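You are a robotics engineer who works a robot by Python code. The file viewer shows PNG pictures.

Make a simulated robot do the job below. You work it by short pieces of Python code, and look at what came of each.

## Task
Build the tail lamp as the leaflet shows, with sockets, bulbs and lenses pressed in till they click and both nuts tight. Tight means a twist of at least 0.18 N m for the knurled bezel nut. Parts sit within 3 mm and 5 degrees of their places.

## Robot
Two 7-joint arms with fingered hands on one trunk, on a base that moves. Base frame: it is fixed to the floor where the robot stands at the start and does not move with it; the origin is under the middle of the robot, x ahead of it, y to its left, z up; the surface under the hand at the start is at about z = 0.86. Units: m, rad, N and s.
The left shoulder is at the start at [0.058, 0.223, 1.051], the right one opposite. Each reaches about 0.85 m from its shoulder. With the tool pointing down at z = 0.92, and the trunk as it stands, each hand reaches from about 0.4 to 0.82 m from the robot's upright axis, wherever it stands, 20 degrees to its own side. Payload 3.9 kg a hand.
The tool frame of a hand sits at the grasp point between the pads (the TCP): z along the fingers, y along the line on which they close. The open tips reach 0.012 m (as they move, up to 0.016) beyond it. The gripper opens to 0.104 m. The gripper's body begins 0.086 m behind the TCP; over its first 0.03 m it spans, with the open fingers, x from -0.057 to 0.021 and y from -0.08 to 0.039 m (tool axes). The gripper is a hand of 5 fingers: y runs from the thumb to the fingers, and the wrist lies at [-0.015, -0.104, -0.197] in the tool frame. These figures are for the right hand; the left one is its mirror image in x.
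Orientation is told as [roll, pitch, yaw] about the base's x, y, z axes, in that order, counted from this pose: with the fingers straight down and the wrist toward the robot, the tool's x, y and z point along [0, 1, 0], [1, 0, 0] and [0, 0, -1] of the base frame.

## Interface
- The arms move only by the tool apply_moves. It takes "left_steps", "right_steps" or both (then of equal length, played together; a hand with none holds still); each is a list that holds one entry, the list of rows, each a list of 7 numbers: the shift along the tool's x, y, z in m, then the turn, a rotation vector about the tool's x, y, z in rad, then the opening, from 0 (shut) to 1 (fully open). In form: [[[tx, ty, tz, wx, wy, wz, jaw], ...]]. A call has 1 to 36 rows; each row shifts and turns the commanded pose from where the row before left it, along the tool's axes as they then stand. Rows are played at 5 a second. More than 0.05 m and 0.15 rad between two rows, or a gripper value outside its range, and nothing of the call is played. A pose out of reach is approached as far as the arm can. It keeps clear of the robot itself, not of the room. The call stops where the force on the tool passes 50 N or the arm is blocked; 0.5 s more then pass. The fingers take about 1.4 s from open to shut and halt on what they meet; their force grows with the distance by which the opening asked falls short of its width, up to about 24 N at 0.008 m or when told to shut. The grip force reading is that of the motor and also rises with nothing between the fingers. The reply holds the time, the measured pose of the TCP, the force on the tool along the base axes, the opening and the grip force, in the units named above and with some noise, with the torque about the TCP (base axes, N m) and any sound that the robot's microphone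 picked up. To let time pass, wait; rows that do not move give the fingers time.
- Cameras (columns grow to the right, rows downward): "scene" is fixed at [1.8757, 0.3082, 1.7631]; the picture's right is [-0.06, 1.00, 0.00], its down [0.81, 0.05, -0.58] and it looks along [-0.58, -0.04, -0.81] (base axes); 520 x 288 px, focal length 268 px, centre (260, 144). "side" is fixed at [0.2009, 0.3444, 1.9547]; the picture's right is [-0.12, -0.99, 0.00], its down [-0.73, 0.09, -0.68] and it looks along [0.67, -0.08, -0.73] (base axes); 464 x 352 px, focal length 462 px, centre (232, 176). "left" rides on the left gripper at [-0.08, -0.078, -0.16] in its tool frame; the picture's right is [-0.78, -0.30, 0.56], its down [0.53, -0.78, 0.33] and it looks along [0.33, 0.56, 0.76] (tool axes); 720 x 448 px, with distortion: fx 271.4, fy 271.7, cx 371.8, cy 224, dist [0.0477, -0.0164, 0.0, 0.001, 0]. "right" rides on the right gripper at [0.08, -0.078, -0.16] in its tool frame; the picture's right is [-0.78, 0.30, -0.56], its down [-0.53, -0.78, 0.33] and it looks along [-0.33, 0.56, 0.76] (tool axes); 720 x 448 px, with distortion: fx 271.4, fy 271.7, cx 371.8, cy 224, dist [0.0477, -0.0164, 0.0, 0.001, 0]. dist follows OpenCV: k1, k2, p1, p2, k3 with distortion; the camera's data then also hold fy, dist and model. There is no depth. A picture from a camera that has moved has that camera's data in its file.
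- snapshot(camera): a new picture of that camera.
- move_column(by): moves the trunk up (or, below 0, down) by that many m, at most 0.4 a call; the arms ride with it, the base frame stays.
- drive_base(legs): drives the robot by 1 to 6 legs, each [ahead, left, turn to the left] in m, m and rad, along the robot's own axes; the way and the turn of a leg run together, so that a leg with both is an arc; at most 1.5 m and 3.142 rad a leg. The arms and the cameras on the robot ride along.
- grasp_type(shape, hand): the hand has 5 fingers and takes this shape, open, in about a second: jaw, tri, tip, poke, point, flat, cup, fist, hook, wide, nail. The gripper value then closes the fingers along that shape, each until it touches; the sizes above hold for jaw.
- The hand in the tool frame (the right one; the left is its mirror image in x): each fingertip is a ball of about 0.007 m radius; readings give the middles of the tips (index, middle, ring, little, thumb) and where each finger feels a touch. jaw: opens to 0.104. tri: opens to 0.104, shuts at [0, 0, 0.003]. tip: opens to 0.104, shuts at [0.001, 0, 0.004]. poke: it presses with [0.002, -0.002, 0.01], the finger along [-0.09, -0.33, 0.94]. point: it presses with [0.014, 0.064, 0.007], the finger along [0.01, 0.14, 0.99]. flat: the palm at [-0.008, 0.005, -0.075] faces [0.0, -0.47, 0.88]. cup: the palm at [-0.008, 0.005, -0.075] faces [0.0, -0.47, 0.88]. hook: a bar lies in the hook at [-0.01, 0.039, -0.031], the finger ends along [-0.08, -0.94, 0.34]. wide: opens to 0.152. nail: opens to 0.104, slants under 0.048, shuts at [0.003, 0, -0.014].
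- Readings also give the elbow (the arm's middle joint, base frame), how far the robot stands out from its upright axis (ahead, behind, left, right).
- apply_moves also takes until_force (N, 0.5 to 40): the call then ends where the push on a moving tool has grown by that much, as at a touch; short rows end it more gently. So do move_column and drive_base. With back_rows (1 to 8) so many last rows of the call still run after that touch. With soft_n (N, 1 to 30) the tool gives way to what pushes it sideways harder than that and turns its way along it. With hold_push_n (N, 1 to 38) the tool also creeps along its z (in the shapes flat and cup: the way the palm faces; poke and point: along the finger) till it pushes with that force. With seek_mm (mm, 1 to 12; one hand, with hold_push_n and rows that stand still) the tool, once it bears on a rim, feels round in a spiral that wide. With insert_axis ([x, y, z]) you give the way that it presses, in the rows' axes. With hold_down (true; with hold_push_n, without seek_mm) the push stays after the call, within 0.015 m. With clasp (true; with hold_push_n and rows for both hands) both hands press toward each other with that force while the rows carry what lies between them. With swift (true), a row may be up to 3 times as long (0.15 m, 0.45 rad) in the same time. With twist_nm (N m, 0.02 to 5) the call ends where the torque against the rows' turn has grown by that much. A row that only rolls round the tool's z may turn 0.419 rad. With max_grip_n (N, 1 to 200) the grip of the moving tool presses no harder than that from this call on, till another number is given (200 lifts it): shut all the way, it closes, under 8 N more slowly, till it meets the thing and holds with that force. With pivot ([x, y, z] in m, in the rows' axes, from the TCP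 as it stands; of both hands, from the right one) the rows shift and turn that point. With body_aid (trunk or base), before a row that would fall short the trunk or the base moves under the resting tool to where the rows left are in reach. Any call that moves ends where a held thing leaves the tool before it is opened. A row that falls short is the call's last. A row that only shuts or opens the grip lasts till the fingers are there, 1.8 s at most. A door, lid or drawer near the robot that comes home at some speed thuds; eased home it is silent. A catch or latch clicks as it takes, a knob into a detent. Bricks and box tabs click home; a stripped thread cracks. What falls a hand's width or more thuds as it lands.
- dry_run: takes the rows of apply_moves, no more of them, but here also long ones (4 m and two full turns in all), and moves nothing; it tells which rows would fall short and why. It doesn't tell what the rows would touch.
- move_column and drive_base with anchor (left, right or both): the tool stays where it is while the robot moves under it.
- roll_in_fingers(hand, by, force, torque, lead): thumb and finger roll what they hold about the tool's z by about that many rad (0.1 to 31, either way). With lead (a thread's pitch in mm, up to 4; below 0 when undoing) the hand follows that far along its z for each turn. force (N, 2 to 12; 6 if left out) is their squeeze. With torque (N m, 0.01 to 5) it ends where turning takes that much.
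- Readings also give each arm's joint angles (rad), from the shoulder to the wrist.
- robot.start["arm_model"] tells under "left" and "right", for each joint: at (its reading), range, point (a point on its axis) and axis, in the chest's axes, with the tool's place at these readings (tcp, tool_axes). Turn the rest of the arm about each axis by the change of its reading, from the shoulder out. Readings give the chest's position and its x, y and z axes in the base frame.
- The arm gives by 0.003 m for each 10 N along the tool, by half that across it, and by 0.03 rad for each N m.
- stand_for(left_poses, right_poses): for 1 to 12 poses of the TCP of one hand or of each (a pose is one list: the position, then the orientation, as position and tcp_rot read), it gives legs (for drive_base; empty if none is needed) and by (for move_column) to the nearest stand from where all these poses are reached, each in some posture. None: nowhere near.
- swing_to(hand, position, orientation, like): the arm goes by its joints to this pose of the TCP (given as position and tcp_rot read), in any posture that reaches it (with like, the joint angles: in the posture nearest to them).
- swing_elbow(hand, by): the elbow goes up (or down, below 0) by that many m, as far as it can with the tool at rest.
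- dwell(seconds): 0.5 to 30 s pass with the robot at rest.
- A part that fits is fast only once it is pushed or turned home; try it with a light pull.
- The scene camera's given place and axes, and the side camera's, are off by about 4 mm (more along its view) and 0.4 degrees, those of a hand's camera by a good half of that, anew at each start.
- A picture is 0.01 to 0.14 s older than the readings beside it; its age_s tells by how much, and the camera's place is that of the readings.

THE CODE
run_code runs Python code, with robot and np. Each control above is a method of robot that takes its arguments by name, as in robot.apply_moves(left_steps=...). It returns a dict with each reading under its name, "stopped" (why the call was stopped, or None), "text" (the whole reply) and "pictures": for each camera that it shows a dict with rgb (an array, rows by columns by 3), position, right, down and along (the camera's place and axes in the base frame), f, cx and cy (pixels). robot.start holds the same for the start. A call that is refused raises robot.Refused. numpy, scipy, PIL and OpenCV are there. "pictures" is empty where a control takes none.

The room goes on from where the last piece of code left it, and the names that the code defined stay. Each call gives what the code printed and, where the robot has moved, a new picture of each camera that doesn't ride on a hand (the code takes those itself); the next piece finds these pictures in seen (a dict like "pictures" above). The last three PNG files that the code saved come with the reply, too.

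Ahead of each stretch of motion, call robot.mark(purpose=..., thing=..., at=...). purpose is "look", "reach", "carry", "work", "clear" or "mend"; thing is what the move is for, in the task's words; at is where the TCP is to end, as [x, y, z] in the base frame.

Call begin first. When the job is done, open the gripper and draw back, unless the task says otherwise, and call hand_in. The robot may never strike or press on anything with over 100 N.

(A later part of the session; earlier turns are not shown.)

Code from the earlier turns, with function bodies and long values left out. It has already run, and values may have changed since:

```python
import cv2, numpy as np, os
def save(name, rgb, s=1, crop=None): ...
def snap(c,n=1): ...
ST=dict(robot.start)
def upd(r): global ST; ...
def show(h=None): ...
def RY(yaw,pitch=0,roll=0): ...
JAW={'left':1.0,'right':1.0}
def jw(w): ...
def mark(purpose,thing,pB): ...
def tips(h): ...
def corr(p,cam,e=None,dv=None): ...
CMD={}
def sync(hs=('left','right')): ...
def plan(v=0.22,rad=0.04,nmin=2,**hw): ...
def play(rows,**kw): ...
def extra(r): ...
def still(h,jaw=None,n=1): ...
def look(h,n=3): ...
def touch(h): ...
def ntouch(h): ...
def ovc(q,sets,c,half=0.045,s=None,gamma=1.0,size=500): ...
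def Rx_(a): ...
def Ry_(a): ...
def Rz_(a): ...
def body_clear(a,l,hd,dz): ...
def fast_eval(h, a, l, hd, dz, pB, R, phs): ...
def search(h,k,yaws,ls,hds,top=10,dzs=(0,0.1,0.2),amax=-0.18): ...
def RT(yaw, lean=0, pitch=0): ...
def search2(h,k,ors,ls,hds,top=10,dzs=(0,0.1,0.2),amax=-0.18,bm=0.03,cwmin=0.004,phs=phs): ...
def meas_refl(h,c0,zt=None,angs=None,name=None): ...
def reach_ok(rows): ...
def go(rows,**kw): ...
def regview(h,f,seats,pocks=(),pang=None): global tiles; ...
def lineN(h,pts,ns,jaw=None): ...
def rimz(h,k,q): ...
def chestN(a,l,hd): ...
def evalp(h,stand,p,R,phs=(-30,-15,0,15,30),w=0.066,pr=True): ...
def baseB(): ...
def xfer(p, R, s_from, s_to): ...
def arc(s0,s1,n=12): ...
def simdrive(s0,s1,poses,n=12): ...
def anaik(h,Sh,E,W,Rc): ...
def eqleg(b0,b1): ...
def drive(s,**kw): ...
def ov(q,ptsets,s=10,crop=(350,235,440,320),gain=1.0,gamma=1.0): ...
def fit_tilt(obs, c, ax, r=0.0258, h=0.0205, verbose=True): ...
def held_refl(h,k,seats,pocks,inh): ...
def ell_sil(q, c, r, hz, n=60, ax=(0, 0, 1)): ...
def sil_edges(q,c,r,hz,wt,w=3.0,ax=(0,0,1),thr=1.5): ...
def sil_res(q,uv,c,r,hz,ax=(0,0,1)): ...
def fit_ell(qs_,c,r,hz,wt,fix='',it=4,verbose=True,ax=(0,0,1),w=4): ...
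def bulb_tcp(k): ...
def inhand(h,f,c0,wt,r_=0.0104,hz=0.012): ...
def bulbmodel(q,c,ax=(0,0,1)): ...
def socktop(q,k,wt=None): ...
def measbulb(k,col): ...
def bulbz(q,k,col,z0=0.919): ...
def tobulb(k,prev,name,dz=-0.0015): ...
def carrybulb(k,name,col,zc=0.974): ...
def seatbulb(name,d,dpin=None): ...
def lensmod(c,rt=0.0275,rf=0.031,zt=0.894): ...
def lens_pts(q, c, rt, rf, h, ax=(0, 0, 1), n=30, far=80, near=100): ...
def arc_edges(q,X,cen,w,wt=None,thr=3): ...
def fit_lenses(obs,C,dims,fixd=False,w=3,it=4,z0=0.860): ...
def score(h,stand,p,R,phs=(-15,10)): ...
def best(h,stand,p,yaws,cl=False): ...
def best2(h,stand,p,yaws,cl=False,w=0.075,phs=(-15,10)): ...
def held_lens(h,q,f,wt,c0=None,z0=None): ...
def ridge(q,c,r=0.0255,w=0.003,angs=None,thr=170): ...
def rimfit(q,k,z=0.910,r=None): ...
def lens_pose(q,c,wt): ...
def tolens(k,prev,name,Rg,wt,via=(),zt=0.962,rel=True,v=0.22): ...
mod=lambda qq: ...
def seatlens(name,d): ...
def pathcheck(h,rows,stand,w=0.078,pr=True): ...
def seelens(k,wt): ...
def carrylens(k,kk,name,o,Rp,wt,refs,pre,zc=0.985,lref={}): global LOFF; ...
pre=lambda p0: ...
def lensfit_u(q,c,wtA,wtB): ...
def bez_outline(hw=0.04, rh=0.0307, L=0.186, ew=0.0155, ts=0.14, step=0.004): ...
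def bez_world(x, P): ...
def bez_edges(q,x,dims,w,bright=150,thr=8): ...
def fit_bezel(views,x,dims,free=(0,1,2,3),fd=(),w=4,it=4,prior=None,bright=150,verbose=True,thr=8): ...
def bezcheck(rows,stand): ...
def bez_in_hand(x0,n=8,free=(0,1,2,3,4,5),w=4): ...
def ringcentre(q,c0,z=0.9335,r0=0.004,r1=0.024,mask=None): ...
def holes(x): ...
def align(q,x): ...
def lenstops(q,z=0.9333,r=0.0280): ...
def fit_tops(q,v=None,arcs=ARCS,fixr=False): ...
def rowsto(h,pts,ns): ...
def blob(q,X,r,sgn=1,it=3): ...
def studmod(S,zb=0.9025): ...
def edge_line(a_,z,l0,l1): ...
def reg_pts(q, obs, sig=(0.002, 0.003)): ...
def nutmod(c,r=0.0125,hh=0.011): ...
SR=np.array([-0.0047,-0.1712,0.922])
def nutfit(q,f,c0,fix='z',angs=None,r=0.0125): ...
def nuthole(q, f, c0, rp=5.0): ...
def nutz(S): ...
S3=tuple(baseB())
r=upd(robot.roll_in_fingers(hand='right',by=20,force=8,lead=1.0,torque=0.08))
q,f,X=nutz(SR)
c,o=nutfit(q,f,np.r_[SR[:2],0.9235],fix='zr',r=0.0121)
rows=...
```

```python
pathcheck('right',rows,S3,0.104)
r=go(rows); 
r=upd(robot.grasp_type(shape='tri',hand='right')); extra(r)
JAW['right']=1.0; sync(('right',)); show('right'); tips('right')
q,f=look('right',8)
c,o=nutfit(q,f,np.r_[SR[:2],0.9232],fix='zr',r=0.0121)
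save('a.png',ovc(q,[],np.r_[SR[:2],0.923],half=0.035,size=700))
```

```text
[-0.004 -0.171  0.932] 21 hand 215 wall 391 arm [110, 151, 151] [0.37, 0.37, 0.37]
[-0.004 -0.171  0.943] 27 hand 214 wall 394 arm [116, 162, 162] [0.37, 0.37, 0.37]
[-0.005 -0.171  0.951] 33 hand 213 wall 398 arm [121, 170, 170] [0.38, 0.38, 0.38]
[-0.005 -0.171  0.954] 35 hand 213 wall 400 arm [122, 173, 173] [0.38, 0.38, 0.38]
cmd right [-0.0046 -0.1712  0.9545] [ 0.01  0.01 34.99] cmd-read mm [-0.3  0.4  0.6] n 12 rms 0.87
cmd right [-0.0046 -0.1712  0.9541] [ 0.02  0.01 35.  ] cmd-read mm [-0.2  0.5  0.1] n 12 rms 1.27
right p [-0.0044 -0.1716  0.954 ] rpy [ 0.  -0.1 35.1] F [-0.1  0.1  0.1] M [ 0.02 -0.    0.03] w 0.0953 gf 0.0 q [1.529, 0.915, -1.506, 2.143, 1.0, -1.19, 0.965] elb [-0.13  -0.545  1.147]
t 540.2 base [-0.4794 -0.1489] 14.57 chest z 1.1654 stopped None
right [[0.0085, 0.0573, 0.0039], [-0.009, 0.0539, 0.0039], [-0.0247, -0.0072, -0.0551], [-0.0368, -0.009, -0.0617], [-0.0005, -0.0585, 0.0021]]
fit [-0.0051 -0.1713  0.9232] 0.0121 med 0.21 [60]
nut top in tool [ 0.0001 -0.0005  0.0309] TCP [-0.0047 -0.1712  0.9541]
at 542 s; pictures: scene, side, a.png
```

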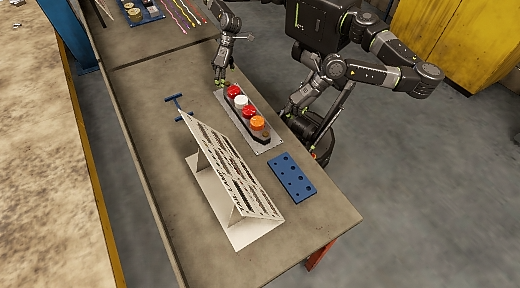

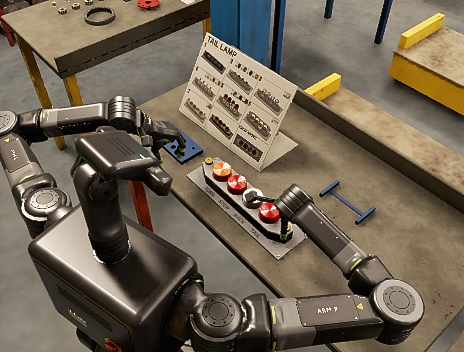

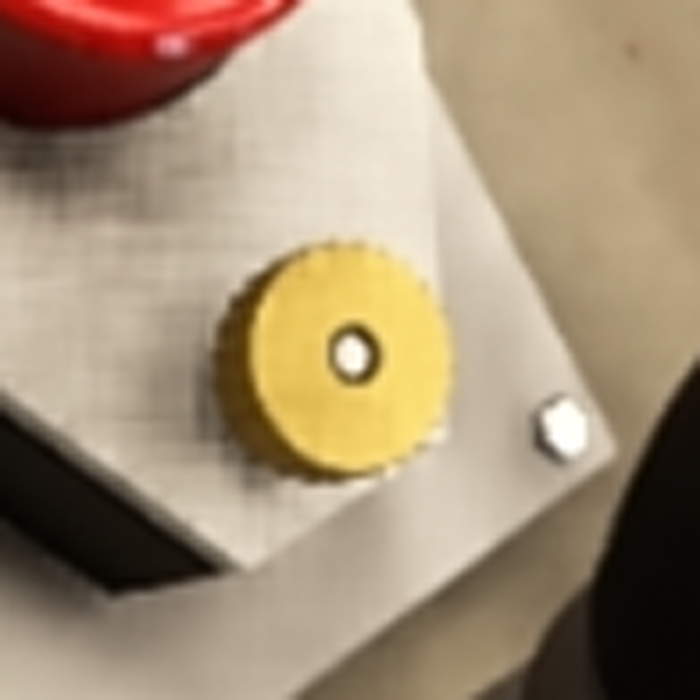

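```python
R=CMD['right'][1]
tg=c-R@np.array([0,-0.001,-0.0016]); tg[2]=0.9218
print(tg)
mark('reach','knurled nut',tg)
p0=CMD['right'][0]
n=5; rows=[]
p1=np.r_[tg[:2],0.934]
for i in range(n):
    rows.append([*map(float,R.T@(p1-p0)/n),0,0,0,float(1.0+(jw(0.033)-1.0)*min(1,(i+1)/4))])
for fr in (0.4,0.3,0.2,0.1):
    rows.append([*map(float,R.T@(tg-p1)*fr),0,0,0,jw(0.033)])
r=go({'right':rows}); show('right'); tips('right'); print(ntouch('right'))
q,f=look('right',8)
c2,o=nutfit(q,f,np.r_[SR[:2],0.9232],fix='zr',r=0.0121)
save('a.png',ovc(q,[],np.r_[SR[:2],0.923],half=0.035,size=700))
```

```text
[-0.0043 -0.1708  0.9218]
cmd right [-0.0042 -0.1709  0.922 ] [-0.01 -0.   35.02] cmd-read mm [ 0.1 -1.1  0.5] n 12 rms 0.92
right p [-0.0042 -0.1698  0.9215] rpy [-0.  -0.1 35.1] F [ 0.4 -0.3  0.8] M [ 0.01  0.   -0.02] w 0.0322 gf 0.1 q [1.457, 0.909, -1.534, 2.129, 0.913, -1.148, 0.986] elb [-0.128 -0.542  1.13 ]
t 544.7 base [-0.4794 -0.1489] 14.57 chest z 1.1654 stopped None
right [[0.0089, 0.0235, 0.0045], [-0.0086, 0.0246, 0.0036], [-0.0247, -0.0072, -0.0551], [-0.0361, -0.0083, -0.0623], [-0.0002, -0.0236, 0.0033]]
-1
fit [-0.0053 -0.1706  0.9232] 0.0121 med 0.17 [59]
nut top in tool [ 0.0001 -0.0008 -0.0012] TCP [-0.0045 -0.1702  0.922 ]
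at 545 s; pictures: scene, side, a.png
```

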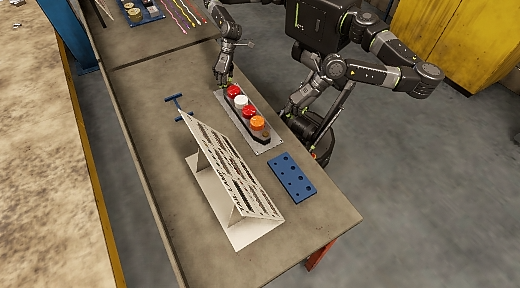

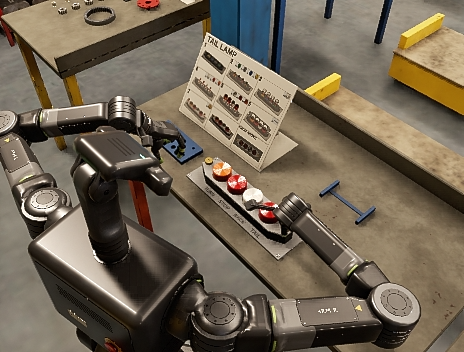

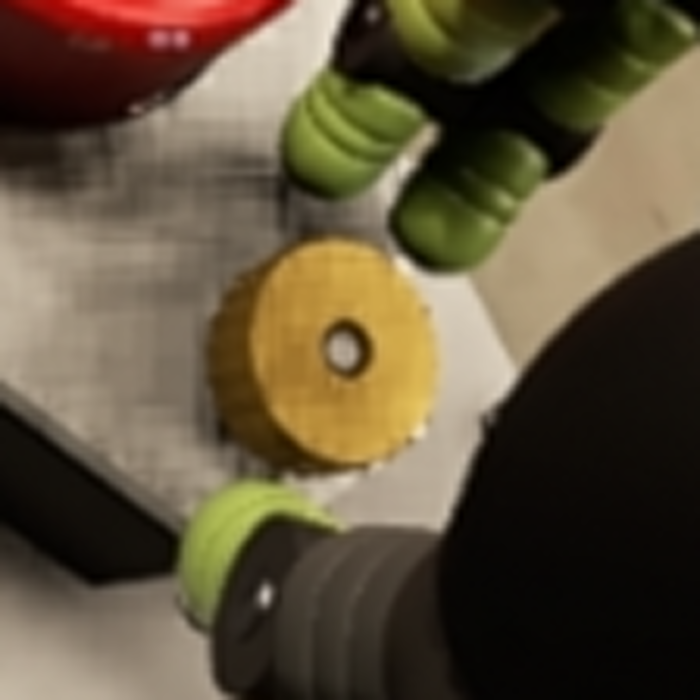

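```python
mark('work','knurled nut',CMD['right'][0])
r=play({'right':still('right',0.0,3)},max_grip_n=200); show('right'); tips('right'); print(touch('right'))
print(reach_ok({'right':[[0,0,0,0,0,0.03,0.0]]*28}))
```

```text
> left_mean force: [0.08, -0.24, -0.16]
   > right_mean force: [-1.1, 0.26, 0.11]
   > right_touch: [[0.0071, 0.0118, 0.0036], [-0.0069, 0.0117, 0.0033], -, -, [-0.0004, -0.0105, 0.0037]]
cmd right [-0.0042 -0.1708  0.9219] [ 0.01  0.   35.  ] cmd-read mm [1.1 0.7 0. ] n 12 rms 0.89
right p [-0.0054 -0.1715  0.9219] rpy [ 0.1  0.  35. ] F [-1.3 -1.7  0.8] M [ 0.01  0.05 -0.05] w 0.0162 gf 23.7 q [1.457, 0.909, -1.534, 2.133, 0.913, -1.148, 0.988] elb [-0.13  -0.541  1.13 ]
t 546.5 base [-0.4794 -0.1489] 14.57 chest z 1.1644 stopped None
right [[0.0099, 0.0145, 0.0047], [-0.0102, 0.0143, 0.0035], [-0.0254, -0.0066, -0.063], [-0.0361, -0.0064, -0.0686], [0.0013, -0.0151, 0.003]]
right_touch: [[0.0071, 0.0118, 0.0036], [-0.0069, 0.0117, 0.0033], -, -, [-0.0004, -0.0105, 0.0037]]
True
at 547 s; pictures: scene, side
```

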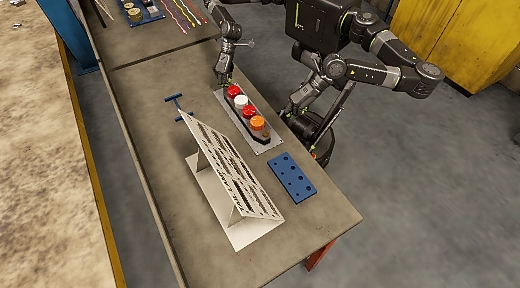

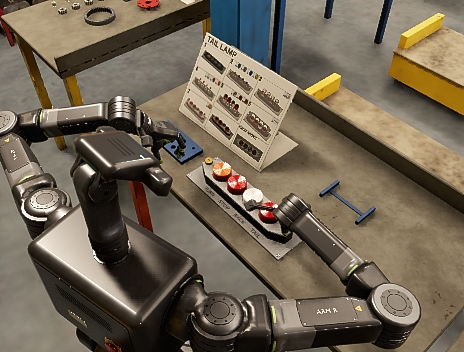

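```python
r=play({'right':[[0,0,0,0,0,0.03,0.0]]*28},twist_nm=0.26); show('right'); tips('right'); print(touch('right'))
Ms=[]
for i in range(8):
    s=robot.snapshot(camera='right')
    if 'right_torque' in s: Ms.append(s['right_torque'])
print(np.array(Ms), np.mean(Ms,0) if Ms else None)
```

```text
> right_touch: [[0.0066, 0.0109, 0.0041], [-0.008, 0.0111, 0.0035], -, -, [-0.001, -0.012, 0.0029]]
cmd right [-0.0042 -0.1708  0.9219] [  0.     0.02 -13.13] cmd-read mm [-0.1 -1.   0. ] n 12 rms 0.87
right p [-0.0041 -0.1698  0.9219] rpy [  0.    0.1 -12.6] F [-3.1  1.1  0.3] M [0.   0.04 0.22] w 0.0153 gf 24.5 q [1.433, 0.642, -1.513, 2.084, 0.798, -1.792, 1.833] elb [-0.093 -0.467  1.117]
t 552.8 base [-0.4794 -0.1489] 14.57 chest z 1.1657 stopped None
right [[0.0087, 0.0137, 0.0046], [-0.0102, 0.0143, 0.0035], [-0.0256, -0.0039, -0.0664], [-0.0367, -0.0062, -0.0703], [-0.0008, -0.016, 0.0031]]
right_touch: [[0.0066, 0.0109, 0.0041], [-0.008, 0.0111, 0.0035], -, -, [-0.001, -0.012, 0.0029]]
[] None
at 553 s; pictures: scene, side
```

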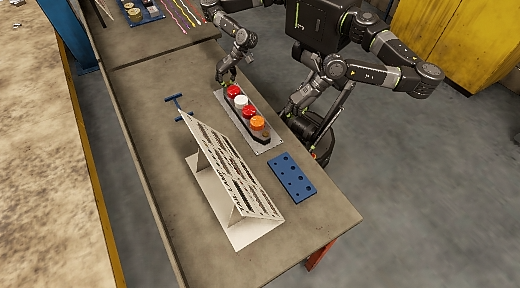

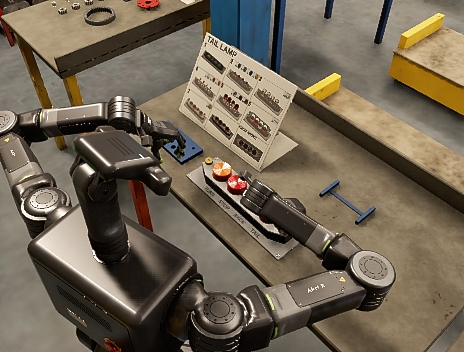

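```python
print(ST['text'])
for n in (4,6,8,10):
    d=robot.dry_run(right_steps=[[[0,0,0,0,0,0.025,0.0]]*n])
    print(n,[ln for ln in d['text'].split('\n') if 'fingertips' not in ln][:6])
print([ (j['at'],j['range']) for j in robot.start['arm_model']['right']['joints']] if 'joints' in robot.start['arm_model']['right'] else robot.start['arm_model']['right'])
```

```text
time: 552.8
left_position: [1.1737, 0.4104, 0.9993]
left_tcp_rot: [-0.001, 0.002, -1.142]
left_ft_force: [0.4, 0.2, 1.1]
left_torque: [-0.04, -0.02, 0.02]
left_grip_width: 0.0405
left_finger_force: 0.1
left_shape: tri
left_fingertips: [[-0.0094, 0.0275, 0.0039], [0.0087, 0.0266, 0.0044], [0.0249, -0.0083, -0.0555], [0.0366, -0.0075, -0.062], [-0.0006, -0.0268, 0.0029]]
left_joint angles: [1.51, 1.255, -1.33, 2.187, 1.293, -1.147, 0.562]
left_elbow: [1.1483, 0.8096, 1.1551]
right_position: [0.9388, 0.1037, 0.9219]
right_tcp_rot: [0.0, 0.001, -1.198]
right_ft_force: [-0.8, 3.2, 0.3]
right_torque: [0.03, 0.02, 0.22]
right_grip_width: 0.0153
right_finger_force: 24.5
right_shape: tri
right_fingertips: [[0.0087, 0.0137, 0.0046], [-0.0102, 0.0143, 0.0035], [-0.0256, -0.0039, -0.0664], [-0.0367, -0.0062, -0.0703], [-0.0008, -0.016, 0.0031]]
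right_touch: [[0.0066, 0.0109, 0.0041], [-0.008, 0.0111, 0.0035], -, -, [-0.001, -0.012, 0.0029]]
right_joint angles: [1.433, 0.642, -1.513, 2.084, 0.798, -1.792, 1.833]
right_elbow: [0.6425, 0.0115, 1.1168]
right joints allow a turn about the tool's z of: [1.222, -4.538]
trunk travel left (down, up): [-0.28, 0.112]
robot x, y, heading: [0.6907, 0.5096, -0.724]
stands out: [0.502, 0.378, 0.599, 0.466]
chest position: [0.6797, 0.5206, 1.1657]
chest axes: [[0.749, -0.6609, -0.0464], [0.6616, 0.7499, -0.0011], [0.0355, -0.0299, 0.9989]]
4 ['every row is in reach']
6 ['every row is in reach']
8 ['every row is in reach']
10 ['every row is in reach']
{'at': [1.73398, 0.87144, -0.81978, 2.09282, -1.82753, 1.9511, -2.12476], 'range': [[-1.15192, 2.96706], [-0.40143, 2.56563], [-2.56563, 2.56563], [0.03491, 2.51327], [-2.86234, 2.86234], [-2.00713, 2.00713], [-3.00197, 3.00197]], 'point': [[0.0378, -0.1535, 0.0004], [0.0378, -0.223, 0.0004], [0.1002, -0.2982, 0.0108], [0.2546, -0.4642, 0.0504], [0.2762, -0.3964, 0.1189], [0.2895, -0.2341, 0.2444], [0.3295, -0.234, 0.2067]], 'axis': [[0.0, -1.0, 0.0001], [0.1644, -0.0001, -0.9864], [0.635, -0.7652, 0.1059], [-0.6352, -0.4392, 0.6353], [0.0644, 0.7895, 0.6103], [-0.5831, 0.5261, -0.619], [0.728, 0.0003, -0.6855]], 'slides': [False, False, False, False, False, False, False], 'tcp': [0.4257, -0.219, 0.0676], 'tool_axes': [[-0.0001, 1.0, 0.0003], [0.9856, 0.0001, 0.1689], [0.1689, 0.0003, -0.9856]]}
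at 553 s; pictures: scene, side
```

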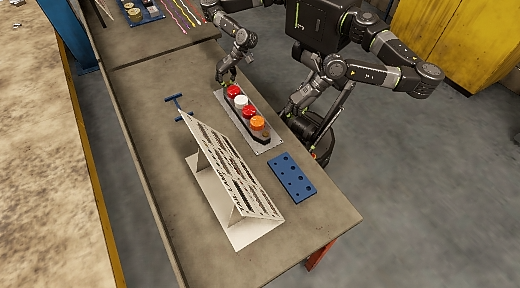

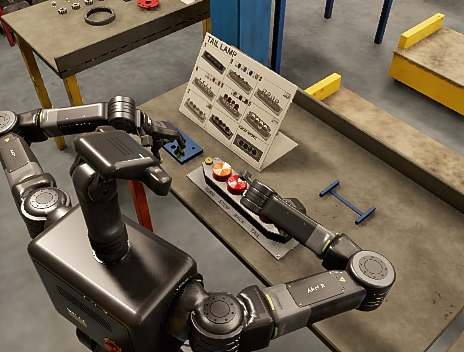

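```python
r=play({'right':[[0,0,0,0,0,0.02,0.0]]*8},twist_nm=0.09); show('right'); tips('right'); print(touch('right'))
Ms=[ST['right_torque']]
for i in range(2):
    r=upd(robot.dwell(seconds=0.5)); Ms.append(r['right_torque'])
print(np.array(Ms), np.mean(Ms,0))
```

```text
> right_touch: [[0.0069, 0.0112, 0.0028], [-0.0085, 0.011, 0.0029], -, -, [0.0004, -0.0123, 0.0034]]
cmd right [-0.0044 -0.1708  0.9217] [ -0.01   0.01 -22.37] cmd-read mm [-0.2 -1.1  0.1] n 12 rms 0.87
right p [-0.0042 -0.1697  0.9216] rpy [ -0.2  -0.1 -21.9] F [-2.1  3.6  0.8] M [ 0.05 -0.02  0.35] w 0.0154 gf 23.4 q [1.532, 0.588, -1.618, 2.039, 0.895, -1.831, 2.03] elb [-0.085 -0.446  1.138]
t 555.4 base [-0.4794 -0.1489] 14.57 chest z 1.1637 stopped None
right [[0.0082, 0.0141, 0.0031], [-0.0102, 0.0143, 0.0035], [-0.0256, -0.0039, -0.0664], [-0.0367, -0.0062, -0.0703], [0.0003, -0.0177, 0.0027]]
right_touch: [[0.0069, 0.0112, 0.0028], [-0.0085, 0.011, 0.0029], -, -, [0.0004, -0.0123, 0.0034]]
[[ 0.01 -0.05  0.35]
 [ 0.02  0.    0.3 ]
 [ 0.01  0.    0.28]] [ 0.0133 -0.0167  0.31  ]
at 556 s; pictures: scene, side
```

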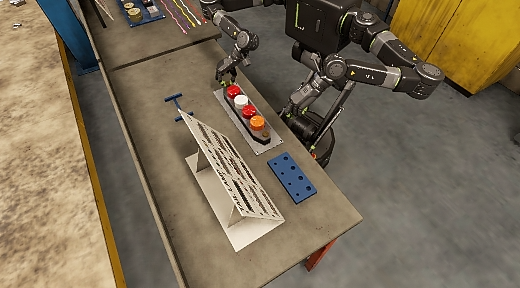

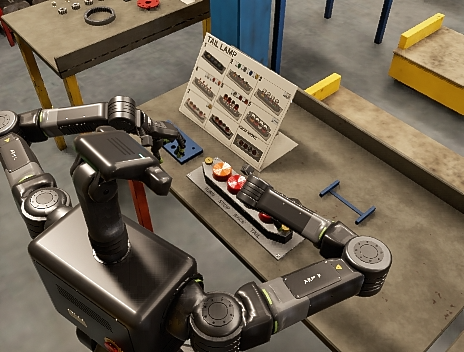

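```python
J0=JAW['right']; JAW['right']=jw(0.038)
p=CMD['right'][0]
dest=np.array([-0.06,-0.29,1.02])
rowsC=plan(right=[(np.r_[p[:2],0.975],None,jw(0.04)),(dest,RY(5),jw(0.045))],v=0.18,rad=0.025)
JAW['right']=J0
pathcheck('right',rowsC,S3,0.045)
allrows={'right':still('right',jw(0.038),1)+rowsC['right']}
print(np.round(allrows['right'],3)); print(reach_ok(allrows))
```

```text
[-0.004 -0.171  0.928] -22 hand 259 wall 419 arm [110, 147, 147] [0.07, 0.24, 0.44]
[-0.004 -0.171  0.949] -22 hand 264 wall 420 arm [121, 168, 168] [0.04, 0.22, 0.42]
[-0.009 -0.18   0.976] -20 hand 279 wall 427 arm [135, 173, 173] [0.01, 0.21, 0.42]
[-0.022 -0.208  0.989] -13 hand 310 wall 441 arm [141, 173, 173] [0.07, 0.27, 0.3]
[-0.036 -0.239  1.001] -6 hand 341 wall 457 arm [147, 173, 173] [0.14, 0.19, 0.19]
[-0.049 -0.267  1.011] 0 hand 370 wall 473 arm [154, 173, 173] [0.1, 0.1, 0.1]
[-0.057 -0.284  1.018] 3 hand 387 wall 482 arm [158, 173, 173] [0.06, 0.06, 0.06]
[-0.06 -0.29  1.02] 4 hand 393 wall 485 arm [160, 173, 173] [0.05, 0.05, 0.05]
[[ 0.     0.     0.     0.     0.     0.     0.365]
 [-0.    -0.    -0.007  0.     0.     0.     0.368]
 [-0.    -0.    -0.02   0.     0.     0.     0.375]
 [-0.01  -0.    -0.027 -0.     0.    -0.027  0.387]
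 [-0.031 -0.002 -0.014 -0.     0.    -0.123  0.4  ]
 [-0.033 -0.007 -0.012 -0.     0.    -0.123  0.412]
 [-0.03  -0.01  -0.011 -0.     0.    -0.114  0.424]
 [-0.017 -0.008 -0.006 -0.     0.    -0.068  0.43 ]
 [-0.005 -0.003 -0.002 -0.     0.    -0.023  0.433]]
True
at 556 s; pictures: scene, side
```

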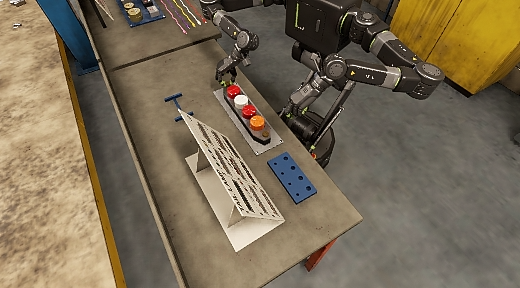

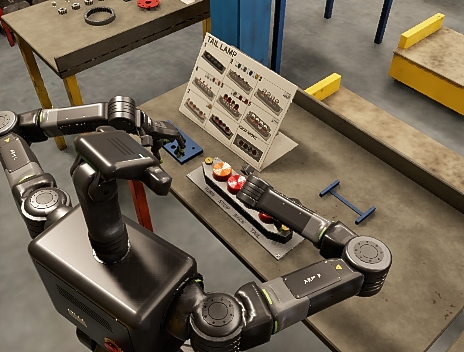

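```python
J0=JAW['right']; JAW['right']=jw(0.038)
dest=np.array([-0.035,-0.30,1.02])
rowsC=plan(right=[(np.r_[p[:2],0.975],None,jw(0.04)),(dest,RY(12),0.75)],v=0.18,rad=0.025)
JAW['right']=J0
pathcheck('right',rowsC,S3,0.078)
allrows={'right':still('right',jw(0.038),1)+rowsC['right']}
mark('clear','knurled nut',dest)
r=go(allrows); show()
qs=corr(snap('side',8),'side'); qc=snap('scene',8)
q,f=look('right',6); ql,fl=look('left',6)
save('side.png',qs['rgb'].astype(np.uint8),4,(160,130,330,280))
save('right.png',q['rgb'].astype(np.uint8),2)
save('left.png',ql['rgb'].astype(np.uint8),2)
```

```text
[-0.004 -0.171  0.928] -22 hand 259 wall 404 arm [110, 147, 147] [0.07, 0.24, 0.44]
[-0.004 -0.171  0.949] -22 hand 264 wall 405 arm [121, 168, 168] [0.04, 0.22, 0.42]
[-0.006 -0.179  0.975] -20 hand 276 wall 409 arm [135, 173, 173] [0.02, 0.21, 0.42]
[-0.012 -0.203  0.986] -13 hand 297 wall 415 arm [140, 173, 173] [0.08, 0.28, 0.34]
[-0.018 -0.229  0.995] -6 hand 319 wall 423 arm [145, 173, 173] [0.17, 0.26, 0.26]
[-0.025 -0.256  1.005] 0 hand 341 wall 431 arm [150, 173, 173] [0.19, 0.19, 0.19]
[-0.03  -0.28   1.013] 6 hand 362 wall 438 arm [155, 173, 173] [0.15, 0.15, 0.15]
[-0.034 -0.295  1.018] 10 hand 374 wall 443 arm [158, 173, 173] [0.14, 0.14, 0.14]
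[-0.035 -0.3    1.02 ] 11 hand 379 wall 444 arm [159, 173, 173] [0.14, 0.14, 0.14]
cmd right [-0.0346 -0.3002  1.0202] [ 0.01  0.01 12.  ] cmd-read mm [-0.2  0.1 -0.6] n 12 rms 0.9
left p [-0.1257  0.1946  0.9983] rpy [ 0.1  0.1 -9.4] F [ 0.3 -0.3 -0.6] M [-0.01  0.02  0.01] w 0.0405 gf 0.0 q [1.508, 1.255, -1.33, 2.187, 1.292, -1.143, 0.564] elb [-0.473  0.399  1.155]
right p [-0.0344 -0.3003  1.0208] rpy [-0.1  0.  11.9] F [-0.1  0.2 -0.5] M [-0.01  0.01  0.02] w 0.0783 gf 0.1 q [1.829, 1.271, -1.581, 2.381, 1.157, -1.403, 1.189] elb [-0.211 -0.629  1.188]
t 560.0 base [-0.4794 -0.1489] 14.57 chest z 1.1665 stopped None
at 560 s; pictures: scene, side, side.png, right.png, left.png
```

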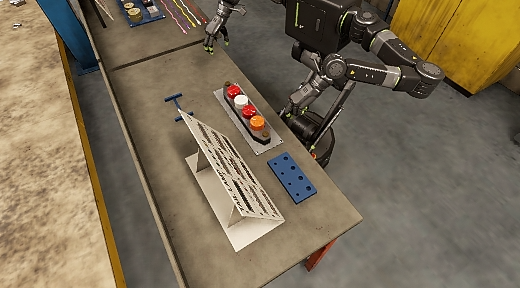

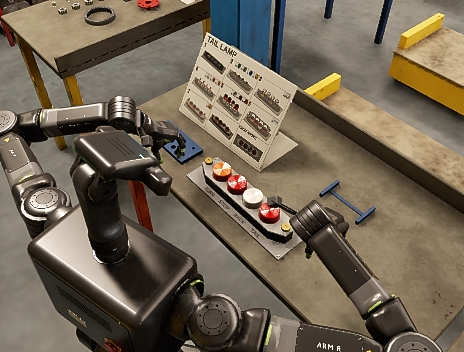

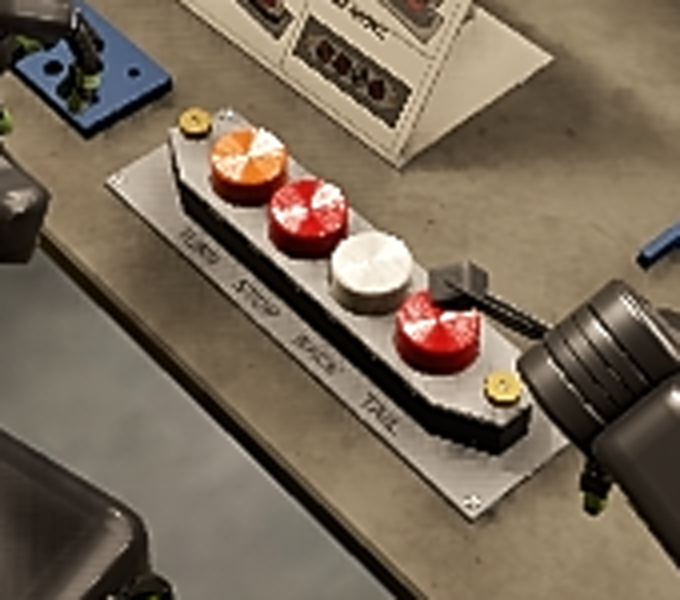

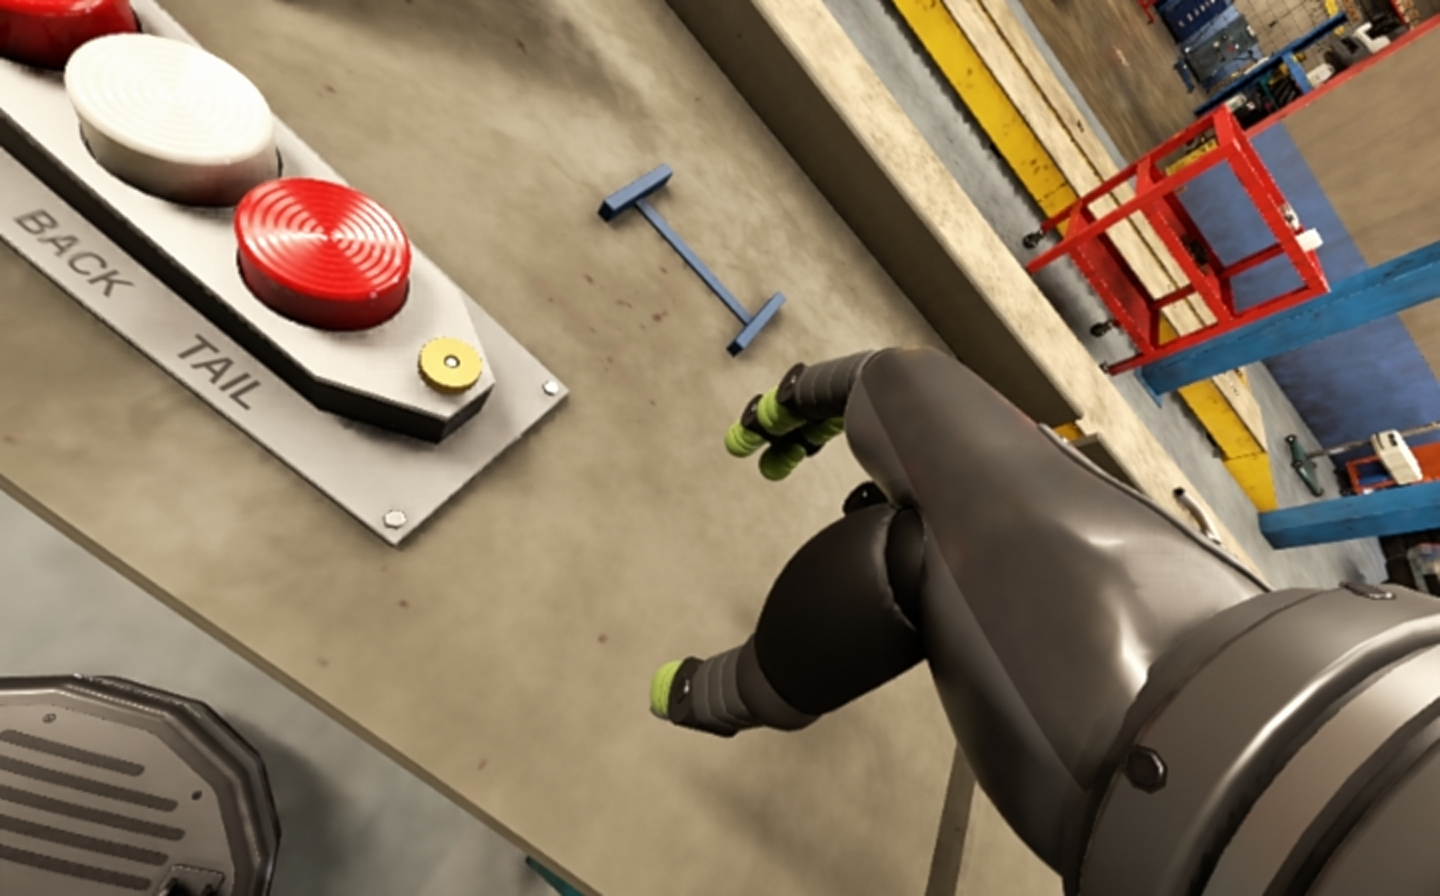

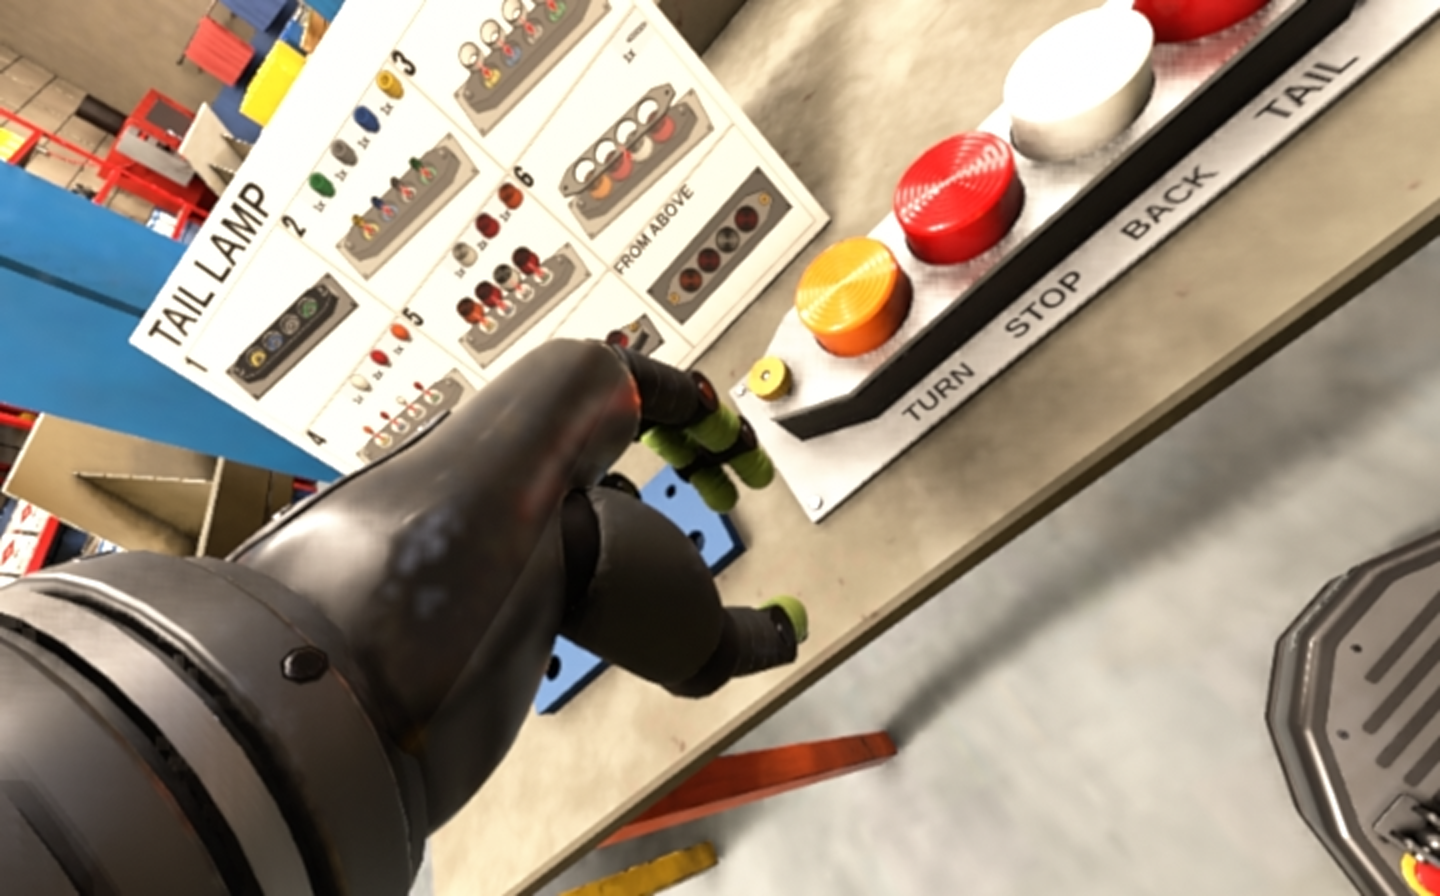

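Request:
hand_in()

```text
Handed in.
```

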